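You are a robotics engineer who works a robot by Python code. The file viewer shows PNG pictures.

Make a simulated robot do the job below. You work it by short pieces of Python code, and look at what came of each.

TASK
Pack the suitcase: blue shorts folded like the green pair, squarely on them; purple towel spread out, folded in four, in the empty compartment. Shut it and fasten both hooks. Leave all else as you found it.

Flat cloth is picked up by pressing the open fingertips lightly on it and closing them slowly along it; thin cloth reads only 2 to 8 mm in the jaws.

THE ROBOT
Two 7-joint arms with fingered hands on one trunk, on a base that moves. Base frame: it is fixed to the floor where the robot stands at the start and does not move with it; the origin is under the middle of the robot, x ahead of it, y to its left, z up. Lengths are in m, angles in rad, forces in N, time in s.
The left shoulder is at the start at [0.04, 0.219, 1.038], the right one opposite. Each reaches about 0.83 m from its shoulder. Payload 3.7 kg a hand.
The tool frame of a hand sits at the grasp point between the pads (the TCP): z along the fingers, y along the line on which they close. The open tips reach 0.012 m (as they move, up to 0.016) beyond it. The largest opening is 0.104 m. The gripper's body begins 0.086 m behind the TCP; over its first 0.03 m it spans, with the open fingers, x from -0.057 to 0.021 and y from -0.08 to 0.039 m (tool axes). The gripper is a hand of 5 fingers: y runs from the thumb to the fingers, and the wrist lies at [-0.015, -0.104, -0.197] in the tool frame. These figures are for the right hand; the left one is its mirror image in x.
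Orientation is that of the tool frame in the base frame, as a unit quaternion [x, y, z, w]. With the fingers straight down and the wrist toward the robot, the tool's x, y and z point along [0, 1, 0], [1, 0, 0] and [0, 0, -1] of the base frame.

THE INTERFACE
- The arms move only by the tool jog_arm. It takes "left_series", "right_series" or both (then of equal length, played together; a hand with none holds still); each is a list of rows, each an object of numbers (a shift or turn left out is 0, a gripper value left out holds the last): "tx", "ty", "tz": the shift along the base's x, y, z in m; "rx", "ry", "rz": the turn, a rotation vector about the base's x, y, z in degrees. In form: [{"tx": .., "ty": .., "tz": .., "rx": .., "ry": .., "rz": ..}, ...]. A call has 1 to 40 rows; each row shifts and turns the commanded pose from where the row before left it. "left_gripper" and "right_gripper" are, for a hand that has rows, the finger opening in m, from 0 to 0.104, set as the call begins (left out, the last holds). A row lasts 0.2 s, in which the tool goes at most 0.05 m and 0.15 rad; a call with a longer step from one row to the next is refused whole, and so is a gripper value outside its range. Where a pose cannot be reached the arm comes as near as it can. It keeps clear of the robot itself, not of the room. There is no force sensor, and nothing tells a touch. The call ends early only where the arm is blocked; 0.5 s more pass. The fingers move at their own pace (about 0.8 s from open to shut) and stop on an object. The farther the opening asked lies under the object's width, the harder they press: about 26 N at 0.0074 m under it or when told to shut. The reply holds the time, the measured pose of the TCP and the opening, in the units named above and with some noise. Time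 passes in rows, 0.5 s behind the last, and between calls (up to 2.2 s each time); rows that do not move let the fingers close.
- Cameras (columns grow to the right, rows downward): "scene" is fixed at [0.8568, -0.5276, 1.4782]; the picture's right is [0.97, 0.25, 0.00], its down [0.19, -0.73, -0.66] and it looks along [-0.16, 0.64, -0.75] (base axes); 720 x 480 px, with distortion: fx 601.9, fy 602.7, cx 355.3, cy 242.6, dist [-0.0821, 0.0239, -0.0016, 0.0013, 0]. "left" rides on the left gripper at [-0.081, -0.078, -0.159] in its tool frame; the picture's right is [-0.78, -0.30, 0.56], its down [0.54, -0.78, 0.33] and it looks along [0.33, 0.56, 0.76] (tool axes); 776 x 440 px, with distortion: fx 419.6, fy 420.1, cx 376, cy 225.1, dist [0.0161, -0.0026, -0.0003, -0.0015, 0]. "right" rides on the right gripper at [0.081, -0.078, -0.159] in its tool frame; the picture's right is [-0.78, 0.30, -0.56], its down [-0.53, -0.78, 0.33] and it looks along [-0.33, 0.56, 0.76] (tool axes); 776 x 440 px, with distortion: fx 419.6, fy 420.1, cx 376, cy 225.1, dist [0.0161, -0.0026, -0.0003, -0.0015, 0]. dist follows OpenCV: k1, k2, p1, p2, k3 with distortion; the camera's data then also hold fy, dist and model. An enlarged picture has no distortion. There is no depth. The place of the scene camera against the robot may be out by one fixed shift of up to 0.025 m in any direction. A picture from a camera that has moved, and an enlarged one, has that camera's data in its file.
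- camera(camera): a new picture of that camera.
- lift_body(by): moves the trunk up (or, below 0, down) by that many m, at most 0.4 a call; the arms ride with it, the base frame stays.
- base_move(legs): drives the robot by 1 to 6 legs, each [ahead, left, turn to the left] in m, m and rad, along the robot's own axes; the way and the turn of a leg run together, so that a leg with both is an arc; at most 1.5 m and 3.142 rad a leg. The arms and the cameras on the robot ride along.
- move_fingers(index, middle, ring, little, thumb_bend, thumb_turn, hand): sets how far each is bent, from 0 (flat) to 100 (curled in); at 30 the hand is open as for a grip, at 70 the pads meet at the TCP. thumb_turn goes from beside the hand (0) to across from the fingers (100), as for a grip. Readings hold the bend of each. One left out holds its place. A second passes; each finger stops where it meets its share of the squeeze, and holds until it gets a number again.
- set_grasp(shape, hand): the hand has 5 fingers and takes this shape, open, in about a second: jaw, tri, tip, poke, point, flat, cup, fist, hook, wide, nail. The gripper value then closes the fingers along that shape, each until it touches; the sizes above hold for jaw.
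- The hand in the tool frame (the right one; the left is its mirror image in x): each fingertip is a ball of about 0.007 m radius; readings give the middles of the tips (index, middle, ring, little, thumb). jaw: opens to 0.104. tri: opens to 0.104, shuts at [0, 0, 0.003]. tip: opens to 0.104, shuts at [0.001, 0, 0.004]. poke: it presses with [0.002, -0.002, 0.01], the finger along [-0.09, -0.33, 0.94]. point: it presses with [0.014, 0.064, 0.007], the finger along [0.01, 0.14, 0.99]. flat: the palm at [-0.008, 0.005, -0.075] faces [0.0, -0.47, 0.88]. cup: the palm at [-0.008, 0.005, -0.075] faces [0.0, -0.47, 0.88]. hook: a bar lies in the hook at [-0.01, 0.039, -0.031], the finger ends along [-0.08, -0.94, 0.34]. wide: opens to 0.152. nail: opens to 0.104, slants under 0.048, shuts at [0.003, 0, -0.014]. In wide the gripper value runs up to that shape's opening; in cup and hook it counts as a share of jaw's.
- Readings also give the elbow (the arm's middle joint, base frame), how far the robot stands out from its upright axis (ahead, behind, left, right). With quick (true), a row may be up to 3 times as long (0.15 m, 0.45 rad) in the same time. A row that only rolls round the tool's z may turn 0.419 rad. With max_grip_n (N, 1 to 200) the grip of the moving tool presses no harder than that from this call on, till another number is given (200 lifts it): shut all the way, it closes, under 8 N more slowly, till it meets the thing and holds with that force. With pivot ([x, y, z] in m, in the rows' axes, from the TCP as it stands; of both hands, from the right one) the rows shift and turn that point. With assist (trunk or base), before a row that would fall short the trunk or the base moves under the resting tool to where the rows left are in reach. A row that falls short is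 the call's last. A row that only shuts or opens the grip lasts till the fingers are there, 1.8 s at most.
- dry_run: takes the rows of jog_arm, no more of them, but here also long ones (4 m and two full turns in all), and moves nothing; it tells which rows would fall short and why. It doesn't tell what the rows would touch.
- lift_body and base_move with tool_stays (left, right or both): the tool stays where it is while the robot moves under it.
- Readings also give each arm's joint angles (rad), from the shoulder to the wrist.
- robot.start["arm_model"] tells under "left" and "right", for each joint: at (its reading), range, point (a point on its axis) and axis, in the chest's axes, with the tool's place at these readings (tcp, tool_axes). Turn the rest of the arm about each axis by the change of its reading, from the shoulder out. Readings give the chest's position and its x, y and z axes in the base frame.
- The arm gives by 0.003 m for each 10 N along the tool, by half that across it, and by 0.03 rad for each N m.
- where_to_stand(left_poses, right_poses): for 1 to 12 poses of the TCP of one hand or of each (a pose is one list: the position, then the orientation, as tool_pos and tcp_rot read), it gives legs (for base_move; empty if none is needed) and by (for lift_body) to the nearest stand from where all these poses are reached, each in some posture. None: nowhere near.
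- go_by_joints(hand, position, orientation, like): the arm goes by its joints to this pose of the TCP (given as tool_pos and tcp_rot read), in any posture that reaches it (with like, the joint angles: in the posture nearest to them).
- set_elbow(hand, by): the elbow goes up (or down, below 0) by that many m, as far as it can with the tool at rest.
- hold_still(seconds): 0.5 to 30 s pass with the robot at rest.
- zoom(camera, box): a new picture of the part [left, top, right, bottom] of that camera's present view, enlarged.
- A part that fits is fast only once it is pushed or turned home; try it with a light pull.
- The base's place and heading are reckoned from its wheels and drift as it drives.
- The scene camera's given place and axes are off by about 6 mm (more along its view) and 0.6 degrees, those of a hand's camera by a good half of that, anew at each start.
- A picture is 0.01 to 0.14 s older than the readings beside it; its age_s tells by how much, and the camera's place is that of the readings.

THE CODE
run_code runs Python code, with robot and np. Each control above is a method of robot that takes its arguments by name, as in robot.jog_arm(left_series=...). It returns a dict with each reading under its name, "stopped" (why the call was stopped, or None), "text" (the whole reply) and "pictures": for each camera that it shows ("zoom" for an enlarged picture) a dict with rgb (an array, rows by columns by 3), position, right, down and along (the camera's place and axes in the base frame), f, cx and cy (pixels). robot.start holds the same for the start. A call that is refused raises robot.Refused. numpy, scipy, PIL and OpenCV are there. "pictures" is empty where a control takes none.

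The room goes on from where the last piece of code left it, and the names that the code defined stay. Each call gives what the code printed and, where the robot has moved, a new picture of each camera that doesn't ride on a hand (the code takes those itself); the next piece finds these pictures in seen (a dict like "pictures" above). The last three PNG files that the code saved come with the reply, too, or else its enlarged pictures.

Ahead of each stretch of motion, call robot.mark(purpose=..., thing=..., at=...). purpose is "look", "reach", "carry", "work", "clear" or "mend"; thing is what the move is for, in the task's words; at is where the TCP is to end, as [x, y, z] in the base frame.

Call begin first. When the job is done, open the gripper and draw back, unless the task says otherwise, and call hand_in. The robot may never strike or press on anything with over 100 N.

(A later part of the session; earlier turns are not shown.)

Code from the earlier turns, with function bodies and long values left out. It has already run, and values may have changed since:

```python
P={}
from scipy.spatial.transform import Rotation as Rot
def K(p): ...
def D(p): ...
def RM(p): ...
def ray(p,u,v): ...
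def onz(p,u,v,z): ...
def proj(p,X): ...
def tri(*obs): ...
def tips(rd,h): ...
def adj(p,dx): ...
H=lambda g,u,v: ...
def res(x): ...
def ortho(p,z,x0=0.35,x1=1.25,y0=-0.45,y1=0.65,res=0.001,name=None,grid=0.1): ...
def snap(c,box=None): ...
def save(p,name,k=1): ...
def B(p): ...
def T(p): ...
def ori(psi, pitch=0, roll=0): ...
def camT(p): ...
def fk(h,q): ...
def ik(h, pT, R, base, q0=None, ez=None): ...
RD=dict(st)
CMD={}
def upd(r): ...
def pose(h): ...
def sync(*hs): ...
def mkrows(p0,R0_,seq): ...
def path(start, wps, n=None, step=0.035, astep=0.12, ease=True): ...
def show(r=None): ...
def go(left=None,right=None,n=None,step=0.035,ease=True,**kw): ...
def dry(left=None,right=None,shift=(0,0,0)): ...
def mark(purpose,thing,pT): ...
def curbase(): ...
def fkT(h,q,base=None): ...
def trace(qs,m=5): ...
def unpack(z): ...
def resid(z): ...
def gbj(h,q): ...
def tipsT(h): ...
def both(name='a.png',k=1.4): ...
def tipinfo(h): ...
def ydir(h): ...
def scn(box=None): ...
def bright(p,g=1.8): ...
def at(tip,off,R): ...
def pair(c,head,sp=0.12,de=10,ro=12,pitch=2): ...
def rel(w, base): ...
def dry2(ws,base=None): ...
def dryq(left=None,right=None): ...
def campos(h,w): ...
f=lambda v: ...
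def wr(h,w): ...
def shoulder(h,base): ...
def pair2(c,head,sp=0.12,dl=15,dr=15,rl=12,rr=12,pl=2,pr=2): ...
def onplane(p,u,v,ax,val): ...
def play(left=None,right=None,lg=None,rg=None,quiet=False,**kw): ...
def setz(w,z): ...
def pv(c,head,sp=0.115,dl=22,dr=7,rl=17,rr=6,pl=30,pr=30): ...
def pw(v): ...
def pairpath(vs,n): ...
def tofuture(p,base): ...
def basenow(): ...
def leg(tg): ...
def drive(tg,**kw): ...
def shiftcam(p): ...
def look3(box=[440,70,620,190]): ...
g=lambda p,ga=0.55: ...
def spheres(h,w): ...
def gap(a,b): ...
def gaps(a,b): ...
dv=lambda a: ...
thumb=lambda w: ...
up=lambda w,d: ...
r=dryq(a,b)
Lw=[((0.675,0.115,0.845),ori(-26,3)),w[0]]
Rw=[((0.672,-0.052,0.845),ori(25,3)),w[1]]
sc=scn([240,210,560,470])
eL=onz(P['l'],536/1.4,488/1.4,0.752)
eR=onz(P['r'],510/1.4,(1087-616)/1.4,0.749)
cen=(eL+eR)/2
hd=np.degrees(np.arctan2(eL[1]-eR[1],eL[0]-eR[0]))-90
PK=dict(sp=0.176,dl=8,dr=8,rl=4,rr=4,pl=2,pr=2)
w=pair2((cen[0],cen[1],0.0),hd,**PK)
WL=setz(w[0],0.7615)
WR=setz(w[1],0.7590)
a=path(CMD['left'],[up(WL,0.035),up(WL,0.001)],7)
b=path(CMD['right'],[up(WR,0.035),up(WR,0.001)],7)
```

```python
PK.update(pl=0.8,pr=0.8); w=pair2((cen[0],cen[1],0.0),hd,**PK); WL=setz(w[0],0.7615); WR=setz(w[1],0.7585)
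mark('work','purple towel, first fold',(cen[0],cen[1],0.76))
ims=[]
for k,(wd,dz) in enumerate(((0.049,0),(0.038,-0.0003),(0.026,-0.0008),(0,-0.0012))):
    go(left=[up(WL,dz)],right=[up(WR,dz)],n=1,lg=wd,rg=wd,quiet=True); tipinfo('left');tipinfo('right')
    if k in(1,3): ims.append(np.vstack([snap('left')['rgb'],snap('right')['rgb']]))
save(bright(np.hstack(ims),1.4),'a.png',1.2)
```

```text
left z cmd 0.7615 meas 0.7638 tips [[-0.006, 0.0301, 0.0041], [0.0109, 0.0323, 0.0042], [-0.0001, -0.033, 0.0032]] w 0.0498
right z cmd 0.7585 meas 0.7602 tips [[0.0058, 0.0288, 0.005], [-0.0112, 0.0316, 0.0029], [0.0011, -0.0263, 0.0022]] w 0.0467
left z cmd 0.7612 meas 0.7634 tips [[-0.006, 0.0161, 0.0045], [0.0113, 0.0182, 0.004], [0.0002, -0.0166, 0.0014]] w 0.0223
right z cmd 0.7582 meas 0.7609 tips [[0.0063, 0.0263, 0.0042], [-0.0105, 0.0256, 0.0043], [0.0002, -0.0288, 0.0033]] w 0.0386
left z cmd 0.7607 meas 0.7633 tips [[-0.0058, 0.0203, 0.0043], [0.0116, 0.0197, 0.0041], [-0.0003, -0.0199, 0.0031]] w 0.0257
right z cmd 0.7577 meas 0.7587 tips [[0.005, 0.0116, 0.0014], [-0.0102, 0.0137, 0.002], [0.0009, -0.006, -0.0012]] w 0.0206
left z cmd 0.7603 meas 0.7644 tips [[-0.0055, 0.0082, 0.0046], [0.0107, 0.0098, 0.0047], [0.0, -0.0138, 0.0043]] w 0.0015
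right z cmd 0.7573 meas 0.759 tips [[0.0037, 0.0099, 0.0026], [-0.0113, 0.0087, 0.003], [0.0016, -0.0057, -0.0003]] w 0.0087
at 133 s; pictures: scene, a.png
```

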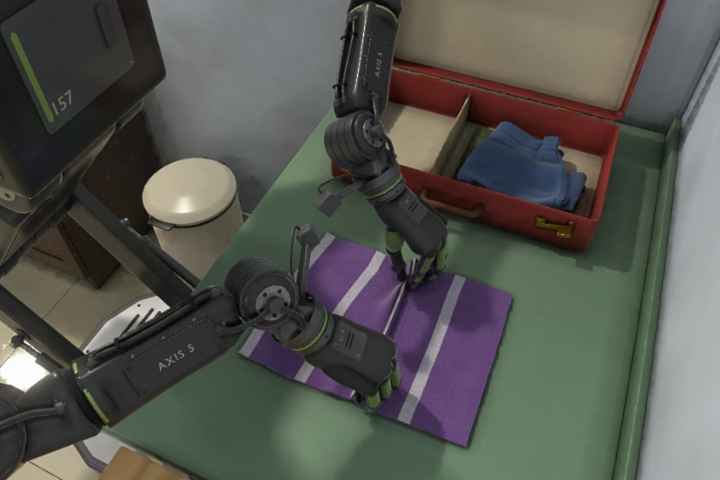

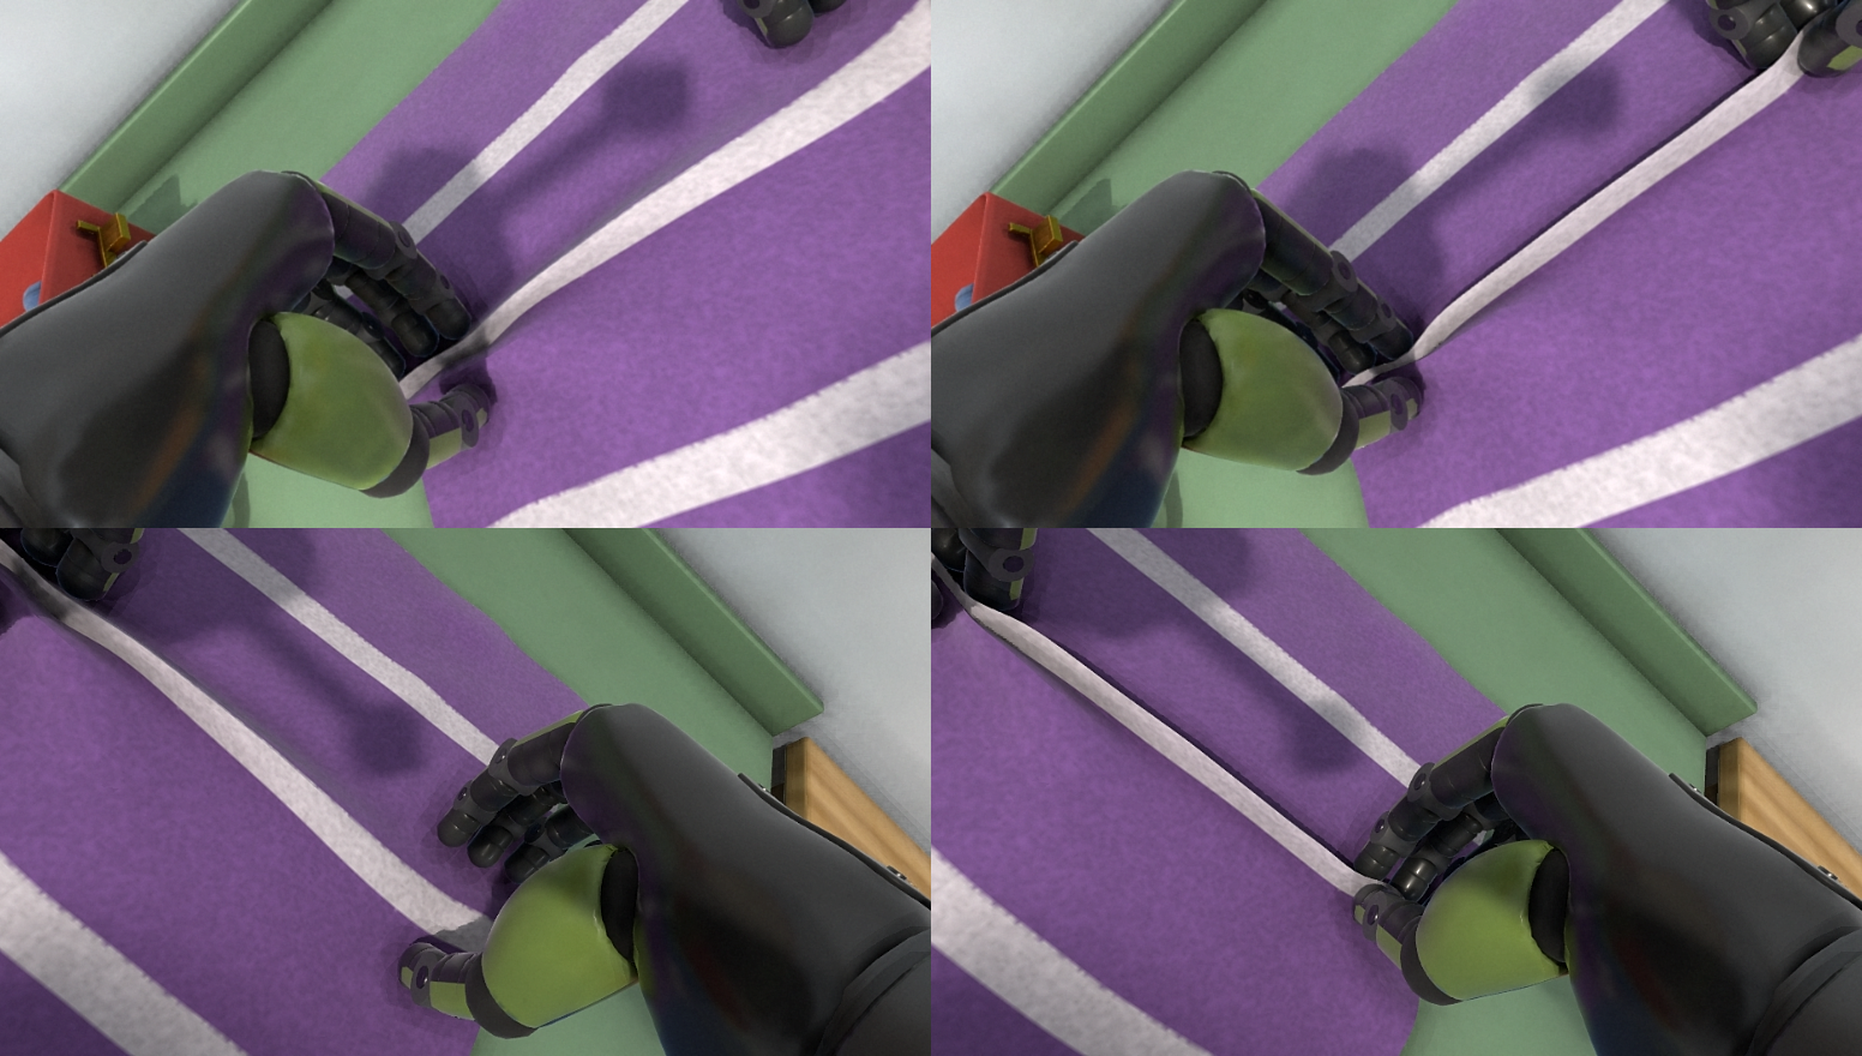

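```python
go(left=[up(WL,0.035)],right=[up(WR,0.037)],n=5,lg=0,rg=0,quiet=True); tipinfo('left');tipinfo('right'); both()
```

```text
left z cmd 0.7965 meas 0.7966 tips [[-0.0066, 0.0052, 0.0041], [0.012, 0.0072, 0.0037], [-0.0009, -0.0108, 0.0037]] w 0.0
right z cmd 0.7955 meas 0.7949 tips [[0.0058, 0.007, 0.005], [-0.0099, 0.0051, 0.0035], [0.0025, -0.006, 0.0018]] w 0.0
at 136 s; pictures: scene, a.png
```

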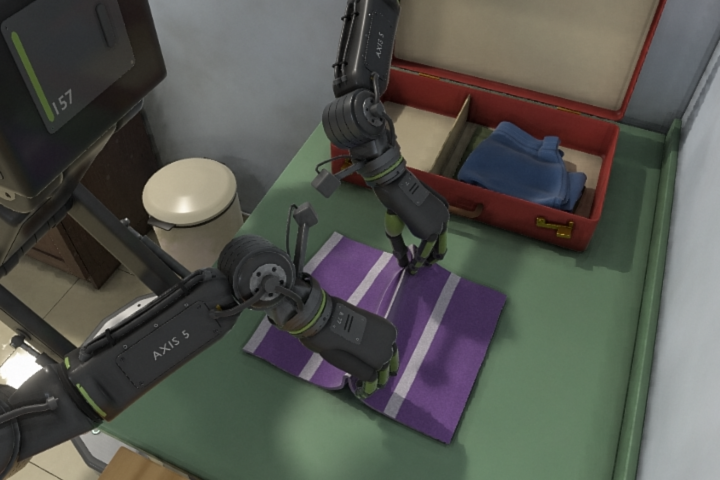

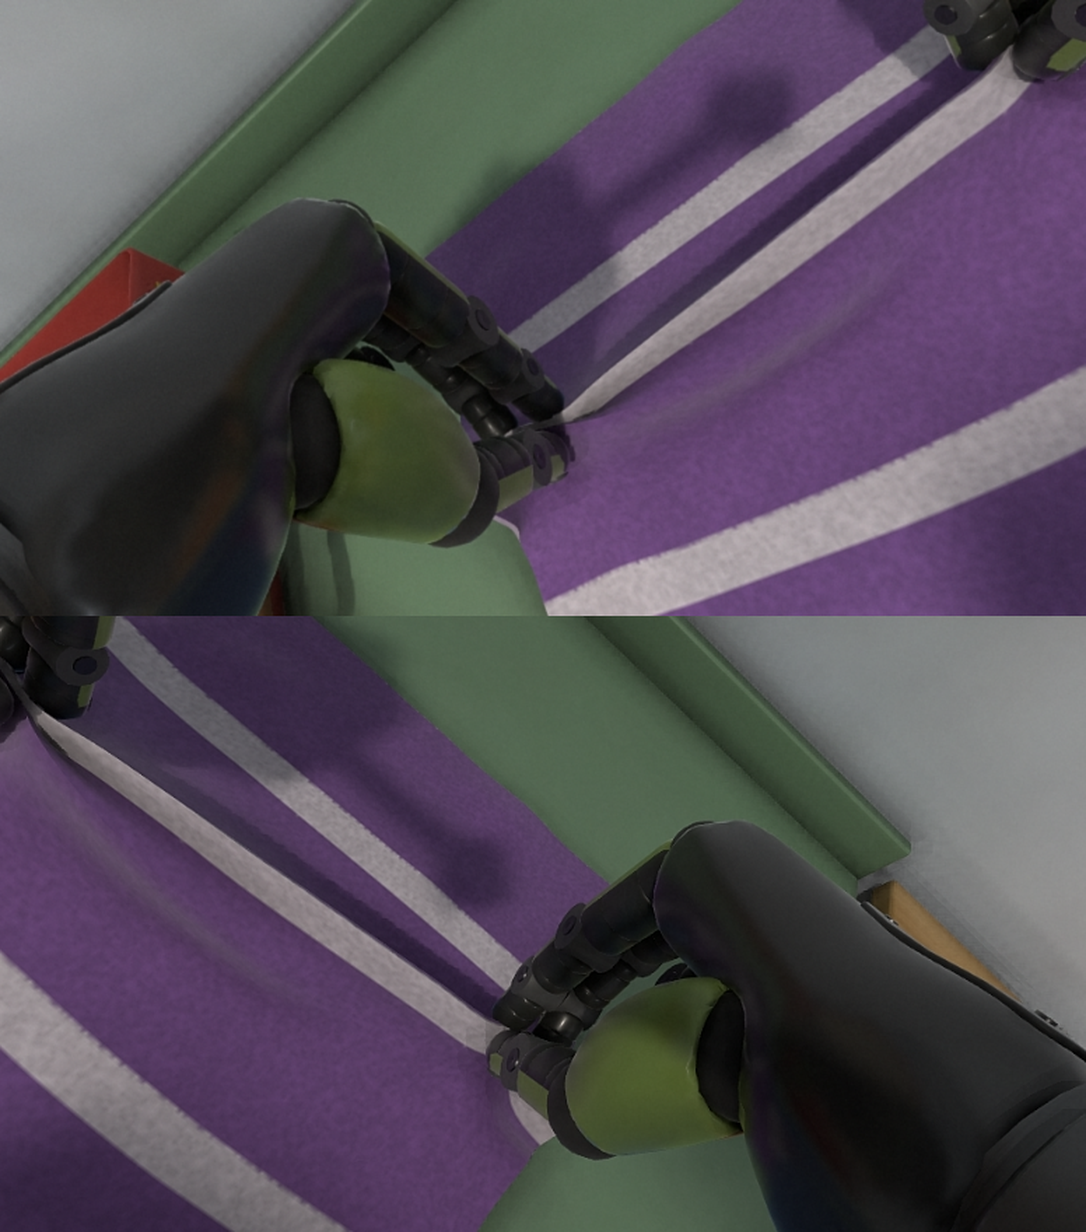

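```python
i1=np.vstack([snap('left',[640,0,776,90])['rgb'],snap('right',[300,230,450,400])['rgb']])
i2=np.vstack([snap('right',[0,0,136,110])['rgb'],snap('left',[320,240,470,390])['rgb']]); save(bright(np.hstack([i1,i2]),1.9),'a.png',1.2)
zs=scn([240,210,560,470]); save(ortho(zs,0.752,0.52,1.02,-0.15,0.25,0.0005,grid=0.05),'o.png'); save(bright(scn([310,340,430,420]),1.5),'b.png',1.5)
```

```text
at 136 s; pictures: a.png, o.png, b.png
```

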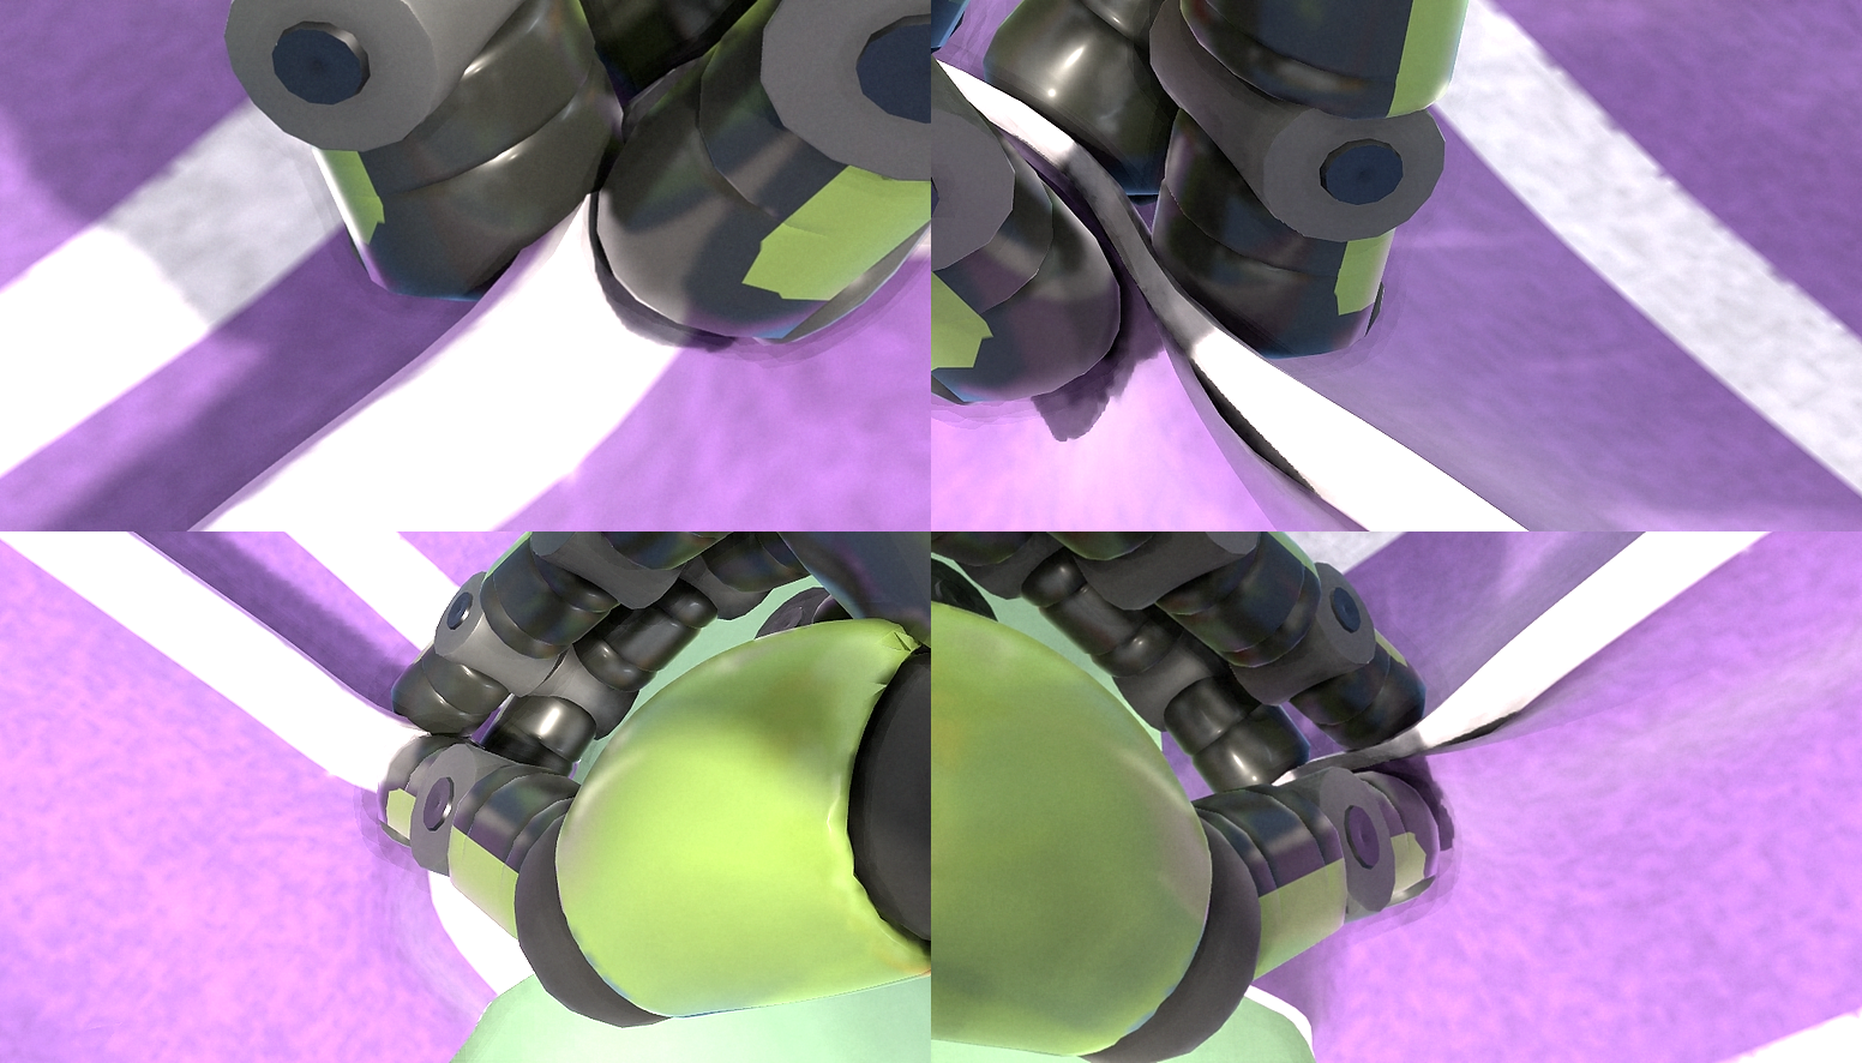

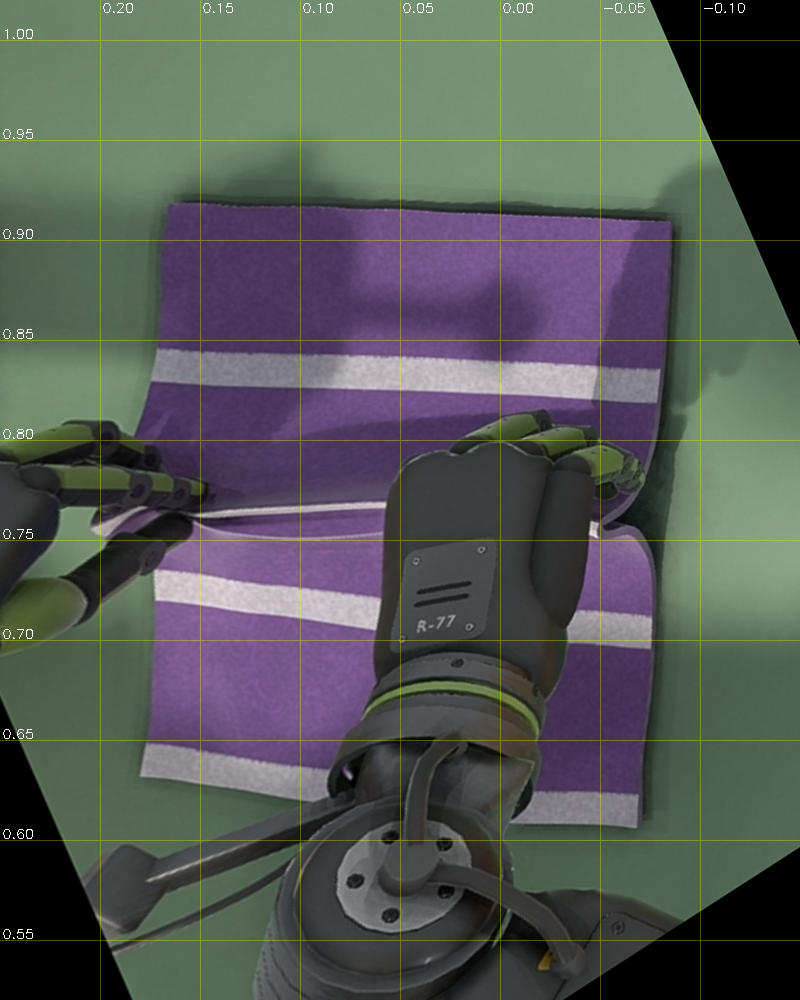

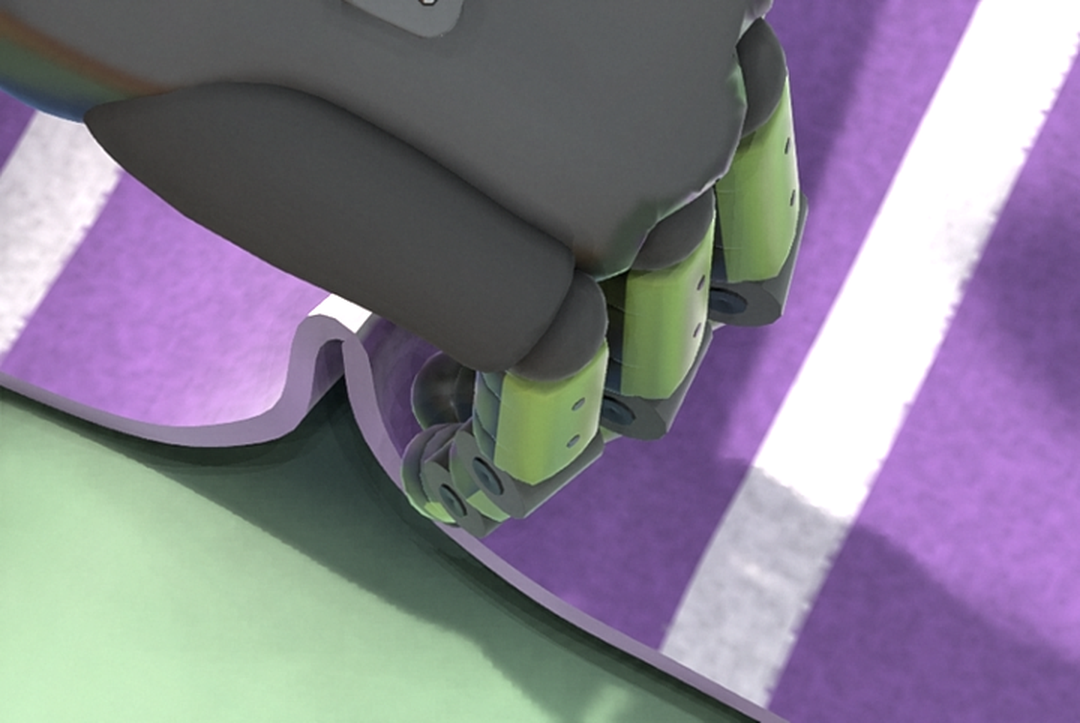

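```python
mark('mend','purple towel, pinch the middle line again',(0.765,-0.05,0.76))
go(left=[up(WL,0.006)],right=[up(WR,0.007)],n=4,lg=0,rg=0,quiet=True)
RR=pair2((0,0,0),hd,**{**PK,'pr':2.5})[1][1]
WR2=(WR[0]+[-0.010,0,0.008],RR)
go(right=[WR2],n=2,rg=0.06,quiet=True); tipinfo('right'); print(tipsT('right').round(4))
both(); zs=scn([240,210,560,470]); save(ortho(zs,0.752,0.52,1.02,-0.15,0.25,0.0005,grid=0.05),'o.png'); save(bright(scn([310,340,430,420]),1.5),'b.png',1.5)
```

```text
right z cmd 0.7665 meas 0.766 tips [[0.0057, 0.0368, 0.0043], [-0.011, 0.0358, 0.0038], [0.0, -0.04, 0.0025]] w 0.057
[[ 0.8009 -0.0388  0.7639]
 [ 0.8026 -0.0554  0.7632]
 [ 0.8053 -0.0713  0.7659]
 [ 0.8112 -0.0879  0.7766]
 [ 0.726  -0.0568  0.7616]]
at 138 s; pictures: scene, a.png, o.png, b.png
```

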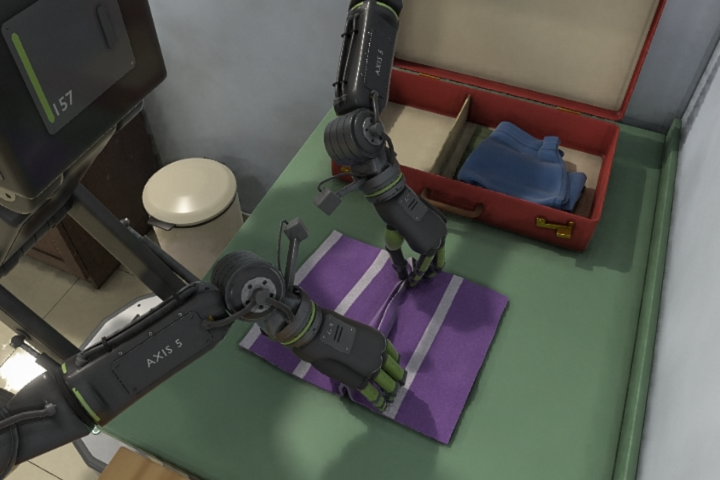

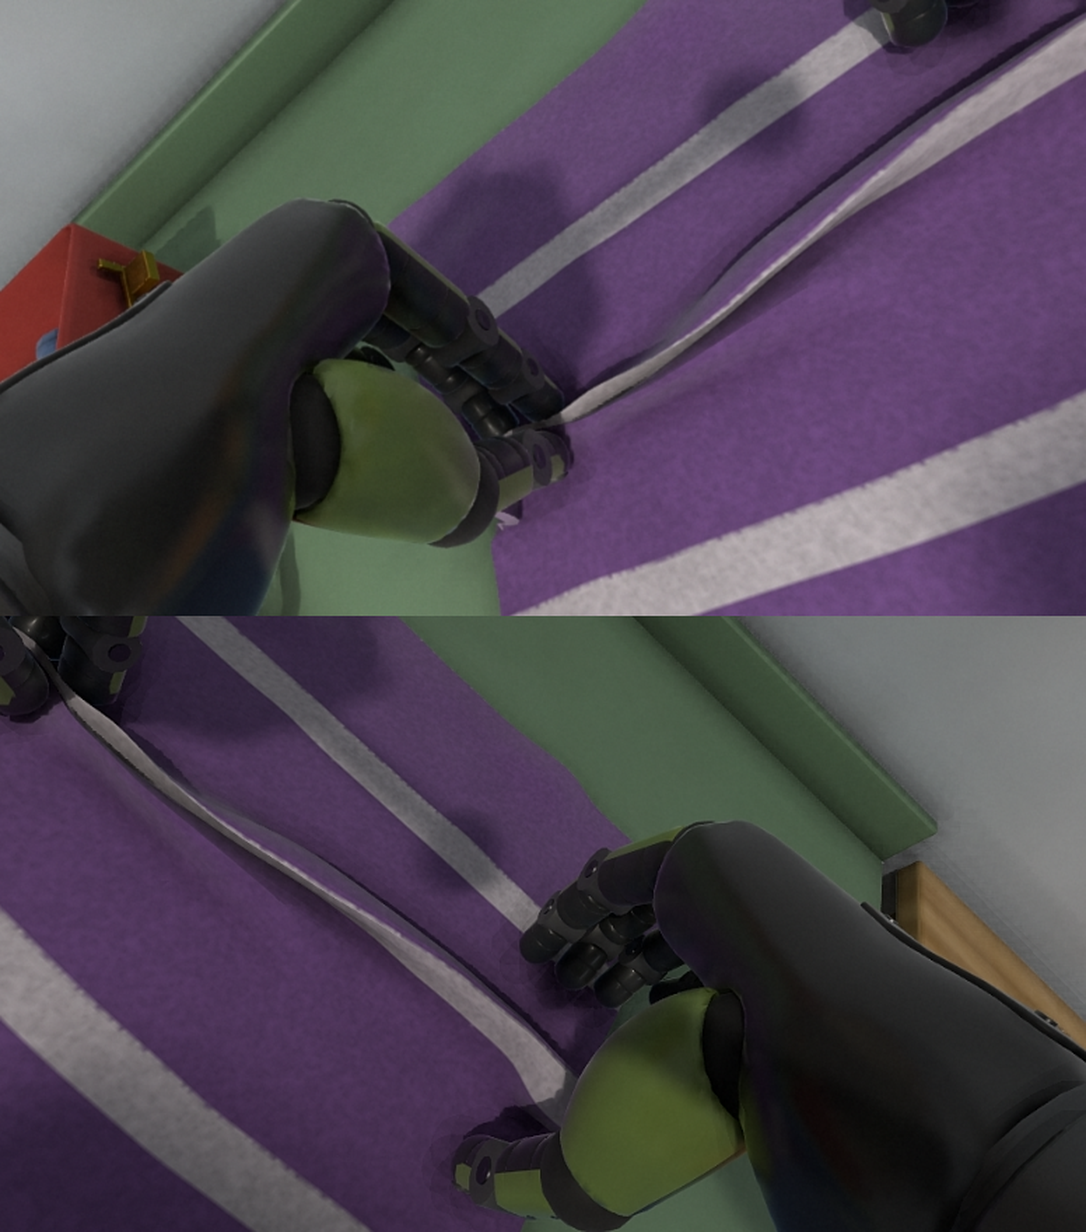

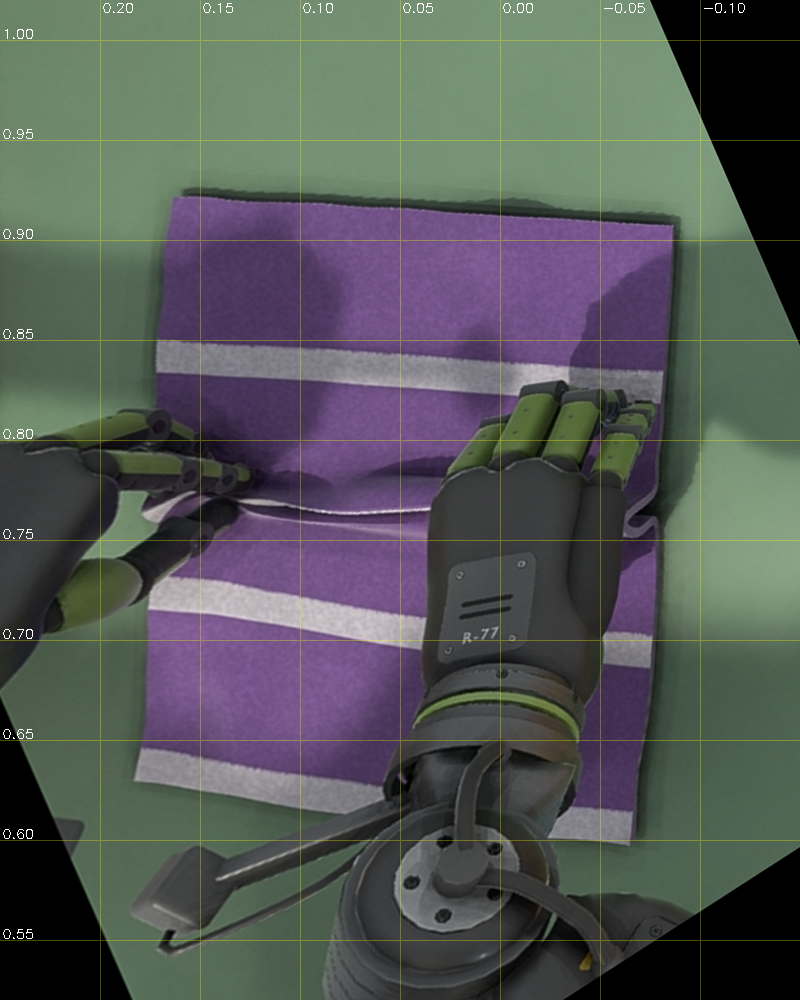

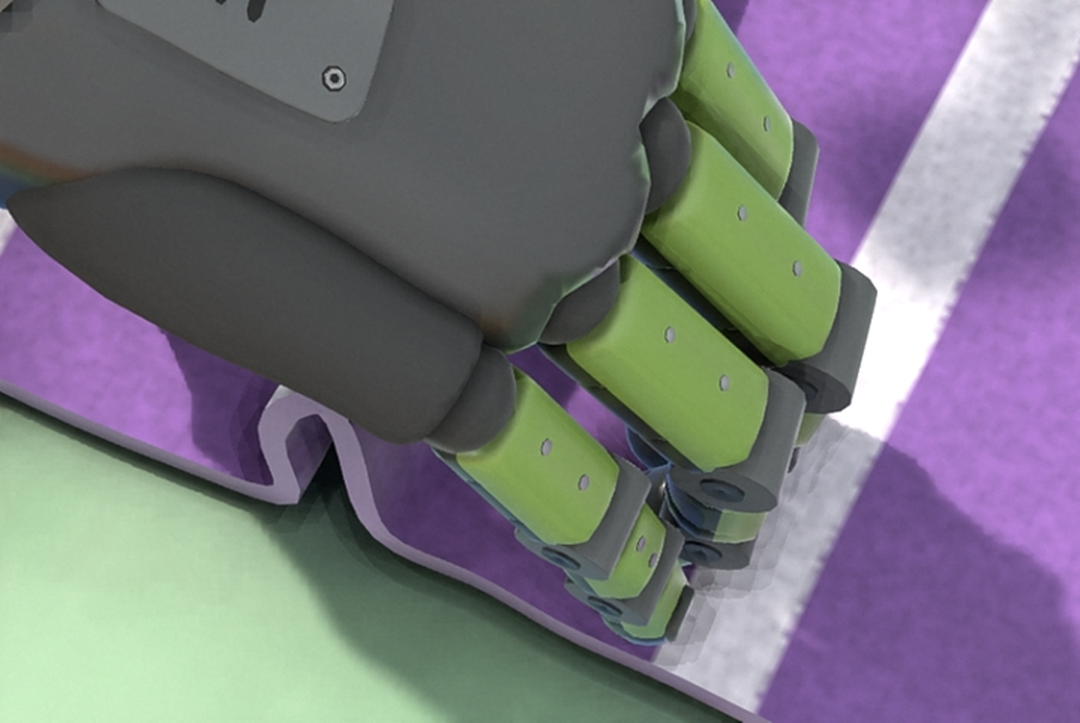

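```python
WR=(np.array([0.7505,-0.050,0.7598]),RR)
go(right=[up(WR,0.005),WR],n=3,rg=0.043,quiet=True); tipinfo('right')
ims=[]
for k,(wd,dz) in enumerate(((0.033,-0.0005),(0.022,-0.001),(0,-0.0012))):
    go(right=[up(WR,dz)],n=1,rg=wd,quiet=True); tipinfo('right')
both(); zs=scn([240,210,560,470]); save(ortho(zs,0.752,0.52,1.02,-0.15,0.25,0.0005,grid=0.05),'o.png')
```

```text
right z cmd 0.7598 meas 0.7606 tips [[0.0058, 0.0239, 0.0043], [-0.011, 0.0263, 0.0027], [0.0008, -0.0239, 0.0021]] w 0.0384
right z cmd 0.7593 meas 0.7599 tips [[0.0056, 0.0182, 0.0025], [-0.0111, 0.0197, 0.0029], [0.0013, -0.0161, 0.0016]] w 0.0279
right z cmd 0.7588 meas 0.7592 tips [[0.0047, 0.0133, 0.0026], [-0.0111, 0.015, 0.0026], [0.0002, -0.0099, 0.0004]] w 0.0189
right z cmd 0.7586 meas 0.7593 tips [[0.0057, 0.0118, 0.0039], [-0.0111, 0.0108, 0.0031], [0.0017, -0.0068, -0.0001]] w 0.0112
at 142 s; pictures: scene, a.png, o.png
```

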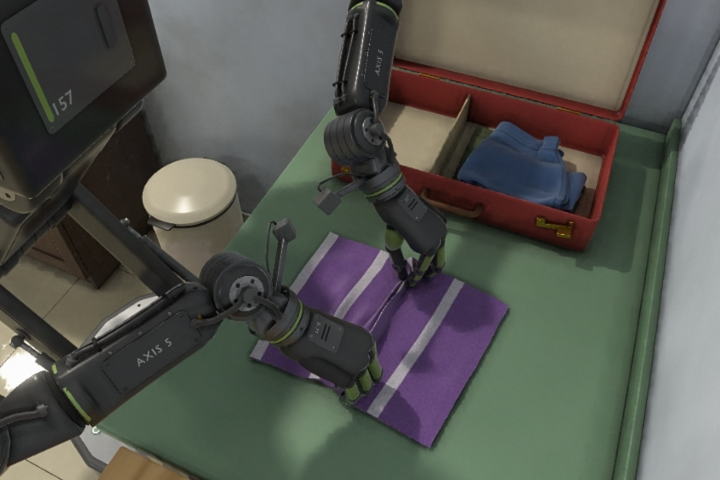

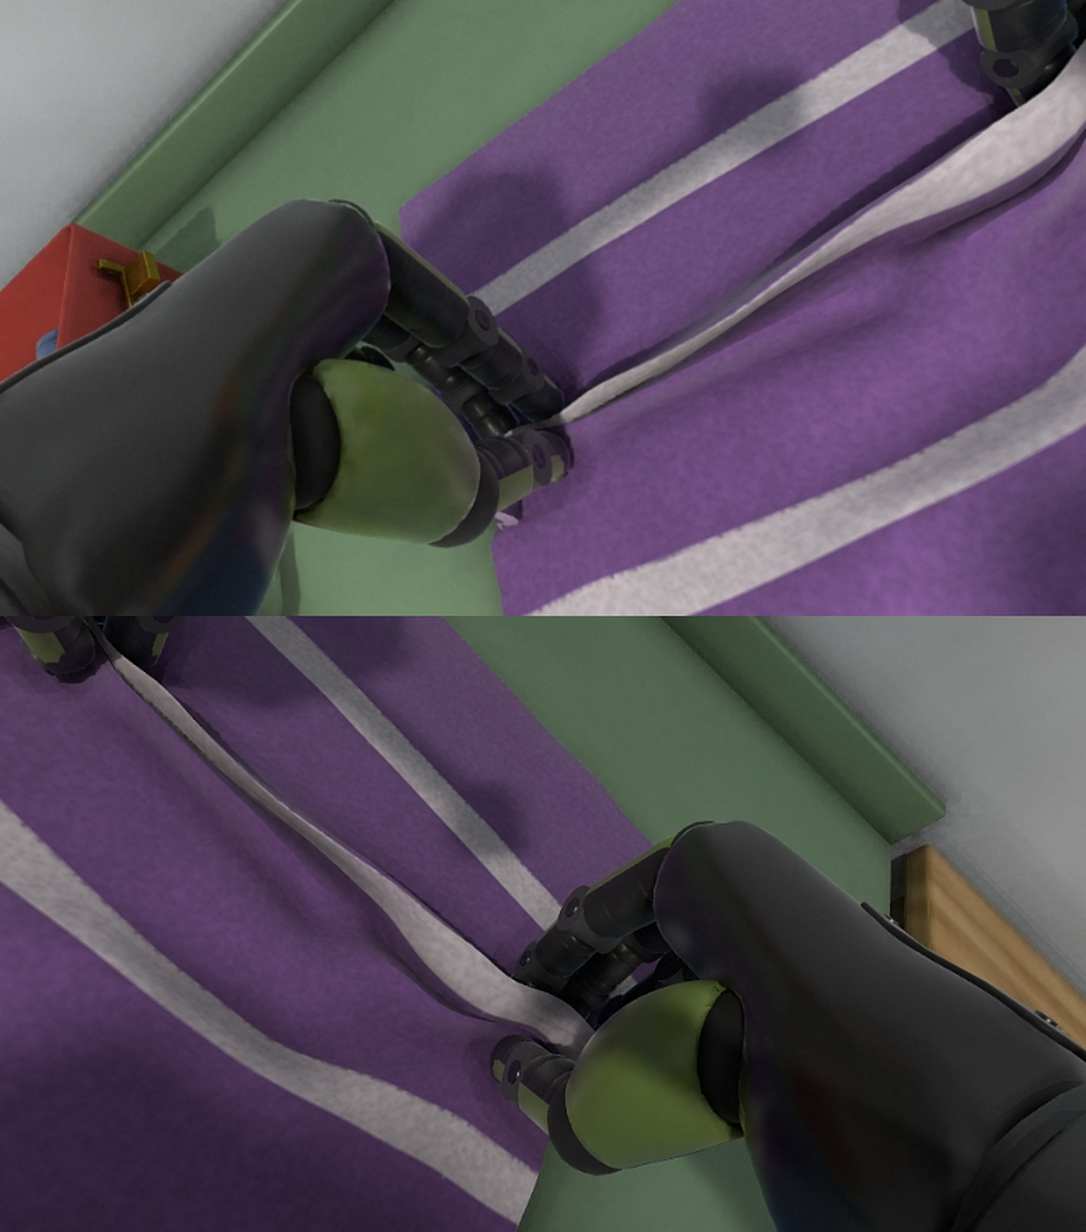

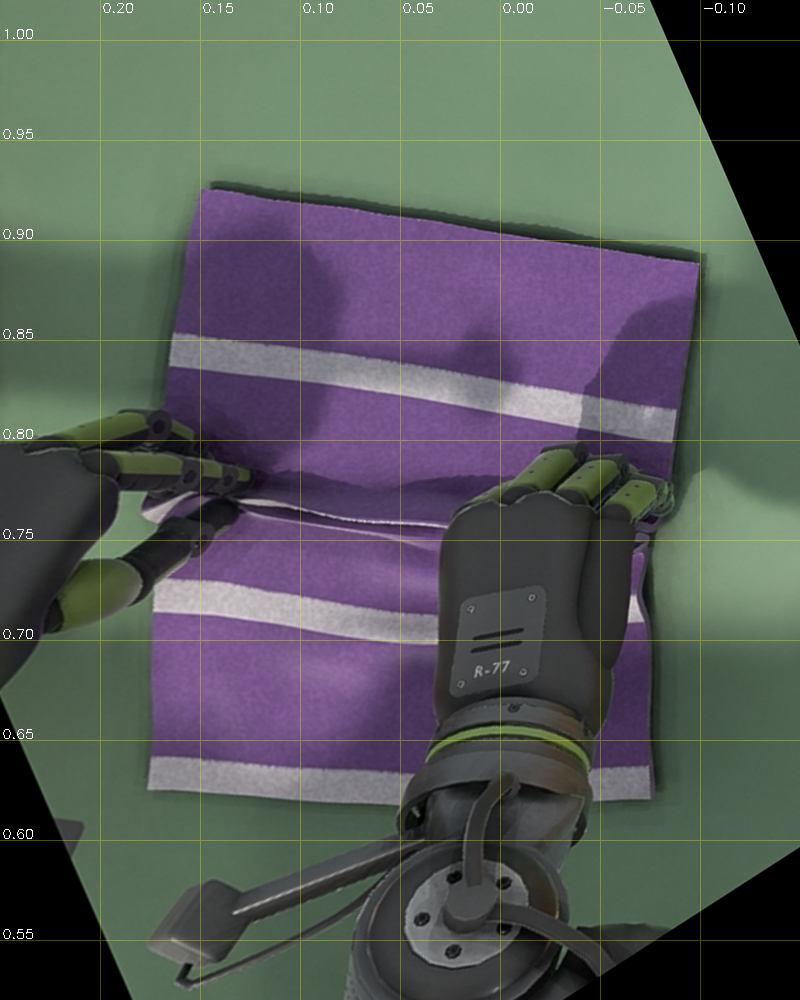

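```python
def pw(v):
    w=pair2(v[:3],*v[3:11]); Rh=Rot.from_euler('z',v[3],degrees=True)
    if len(v)>11: w[1]=(w[1][0]+Rh.apply([v[11],0,v[12]]),w[1][1])
    return w
def pv(c,head,sp=0.176,dl=10,dr=8,rl=5,rr=4,pl=2,pr=2,fx=0,fz=0): return np.r_[c,head,sp,dl,dr,rl,rr,pl,pr,fx,fz].astype(float)
V=pv((cen[0],cen[1],WL[0][2]+0.006),hd,0.176,8,8,4,4,0.8,2.5)
d=Rot.from_euler('z',-hd,degrees=True).apply(CMD['right'][0]-pw(V)[1][0]); print(d); V[11]=d[0]; V[12]=d[2]
print(pw(V)[0][0]-CMD['left'][0],pw(V)[1][0]-CMD['right'][0])
H1=45; e=dv(H1); c0=np.array([0.695,-0.005,0])
S1=[V,pv((0.772,0.04,0.85),0,0.174,10,8,5,4,3,3,-0.012,-0.013),pv((0.80,0.07,0.935),18,0.174,14,5,7,3,12,12,0,-0.015),pv(c0+0.215*e+[0,0,0.935],H1,0.174,18,2,8,2,22,22,0,-0.015)]
S2=[S1[-1],pv(c0+0.17*e+[0,0,0.897],H1,0.174,18,2,8,2,24,24,0.002,-0.013),pv(c0+0.10*e+[0,0,0.862],H1,0.174,18,2,8,2,22,22,0.006,-0.011),pv(c0+0.04*e+[0,0,0.822],H1,0.174,18,2,8,2,20,20,0.011,-0.005),pv(c0+[0,0,0.782],H1,0.174,18,2,8,2,20,20,0.015,0)]
a,b=pairpath(S1,16); a2,b2=pairpath(S2,14); print(min(gaps(a+a2,b+b2))); r=dryq(a+a2,b+b2)
```

```text
[-0.02546696 -0.00014565 -0.0089    ]
[0. 0. 0.] [-3.05100546e-06  1.45622593e-04  0.00000000e+00]
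0.015
['every row is in reach']
at 142 s; pictures: scene
```

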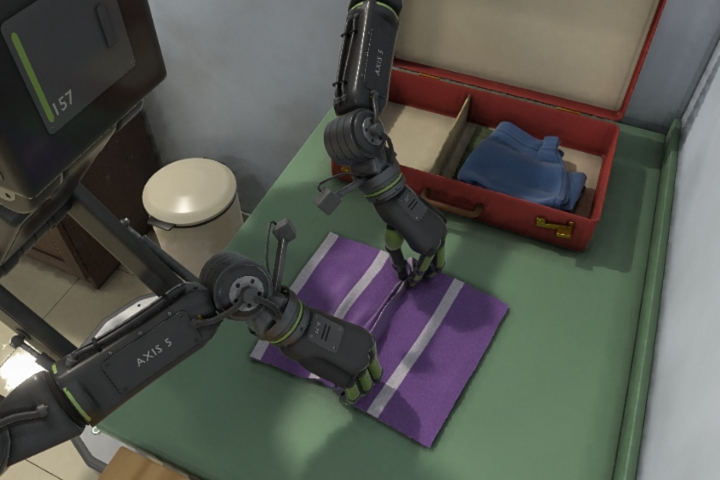

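```python
mark('work','purple towel, first fold',c0+[0,0,0.782])
play(a,b,lg=0,rg=0); V=S1[-1]; print(RD['left_grip_width'],RD['right_grip_width']); both(); save(bright(scn([300,130,620,400]),1.3),'b.png',2)
```

```text
left T [0.7856 0.2087 0.9354] err [0.1 0.1 0.4] aerr 0.7 w 0.0 elb [0.57 0.43 1.15] q [1.665, 0.656, -1.864, 2.124, 0.555, -1.714, 1.965]
right T [0.9085 0.0852 0.919 ] err [-0.1 -0.3 -1. ] aerr 0.2 w 0.0002 elb [ 0.59 -0.25  1.02] q [1.161, 0.281, -1.096, 1.253, 1.105, -0.723, -0.007]
t 146.1 base [0.2741, -0.003, -0.164] chest [0.2742, -0.0039, 1.1334]
0.0 0.0002
at 147 s; pictures: scene, a.png, b.png
```

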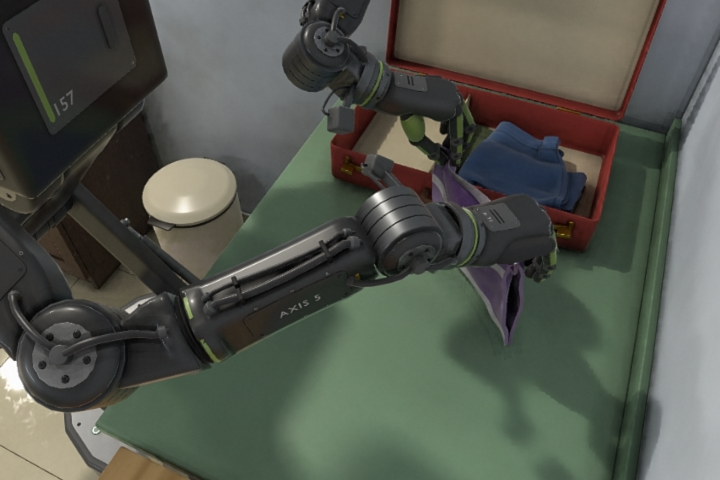

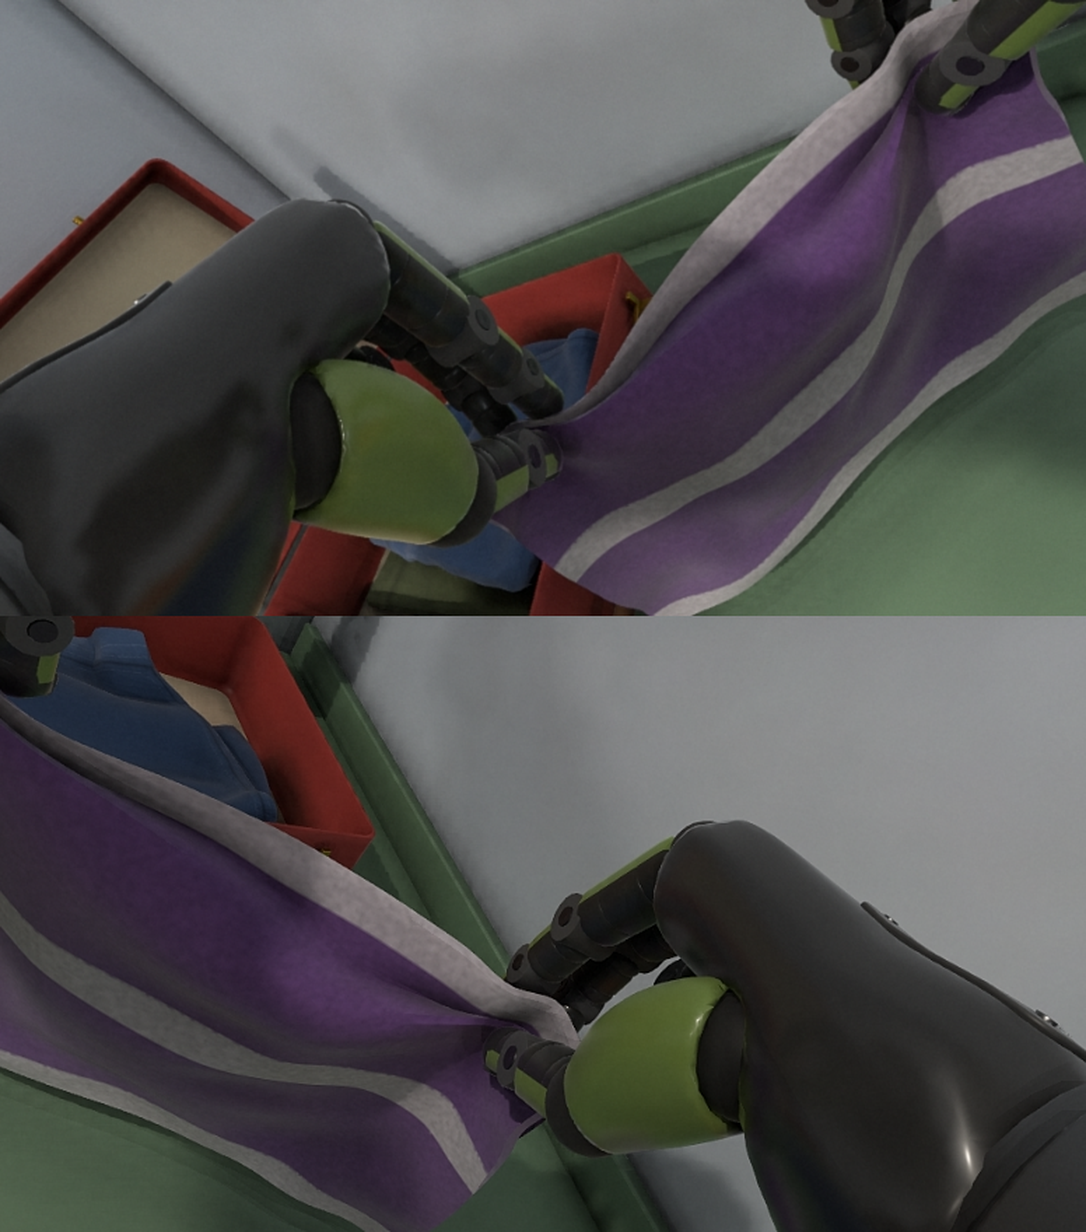

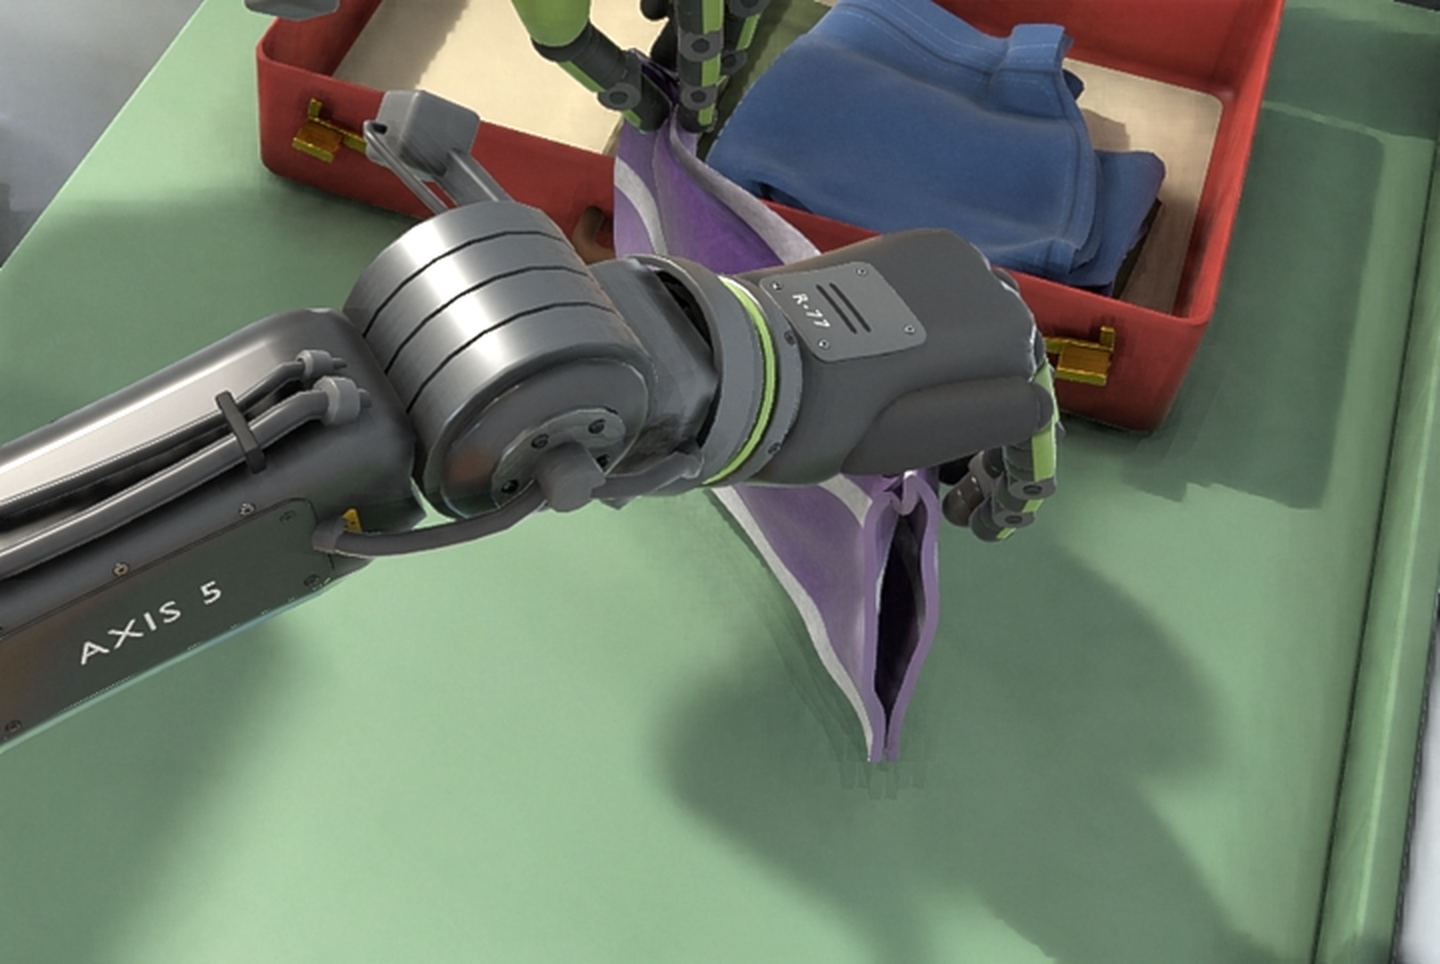

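```python
play(a2,b2,lg=0,rg=0); V=S2[-1]; both(); save(bright(scn([220,180,540,450]),1.3),'b.png',2)
```

```text
left T [0.6332 0.0561 0.7826] err [-0.3 -0.4  0.6] aerr 0.5 w 0.0 elb [0.62 0.22 1.07] q [1.389, -0.044, -2.173, 2.009, 0.658, -2.012, 2.67]
right T [ 0.7668 -0.0582  0.7817] err [-0.3 -2.2 -0.3] aerr 0.7 w 0.0002 elb [ 0.46 -0.4   0.97] q [0.726, 0.819, -1.124, 1.789, 0.969, -0.475, 0.058]
t 150.8 base [0.2741, -0.0031, -0.164] chest [0.2727, -0.0058, 1.1338]
at 151 s; pictures: scene, a.png, b.png
```

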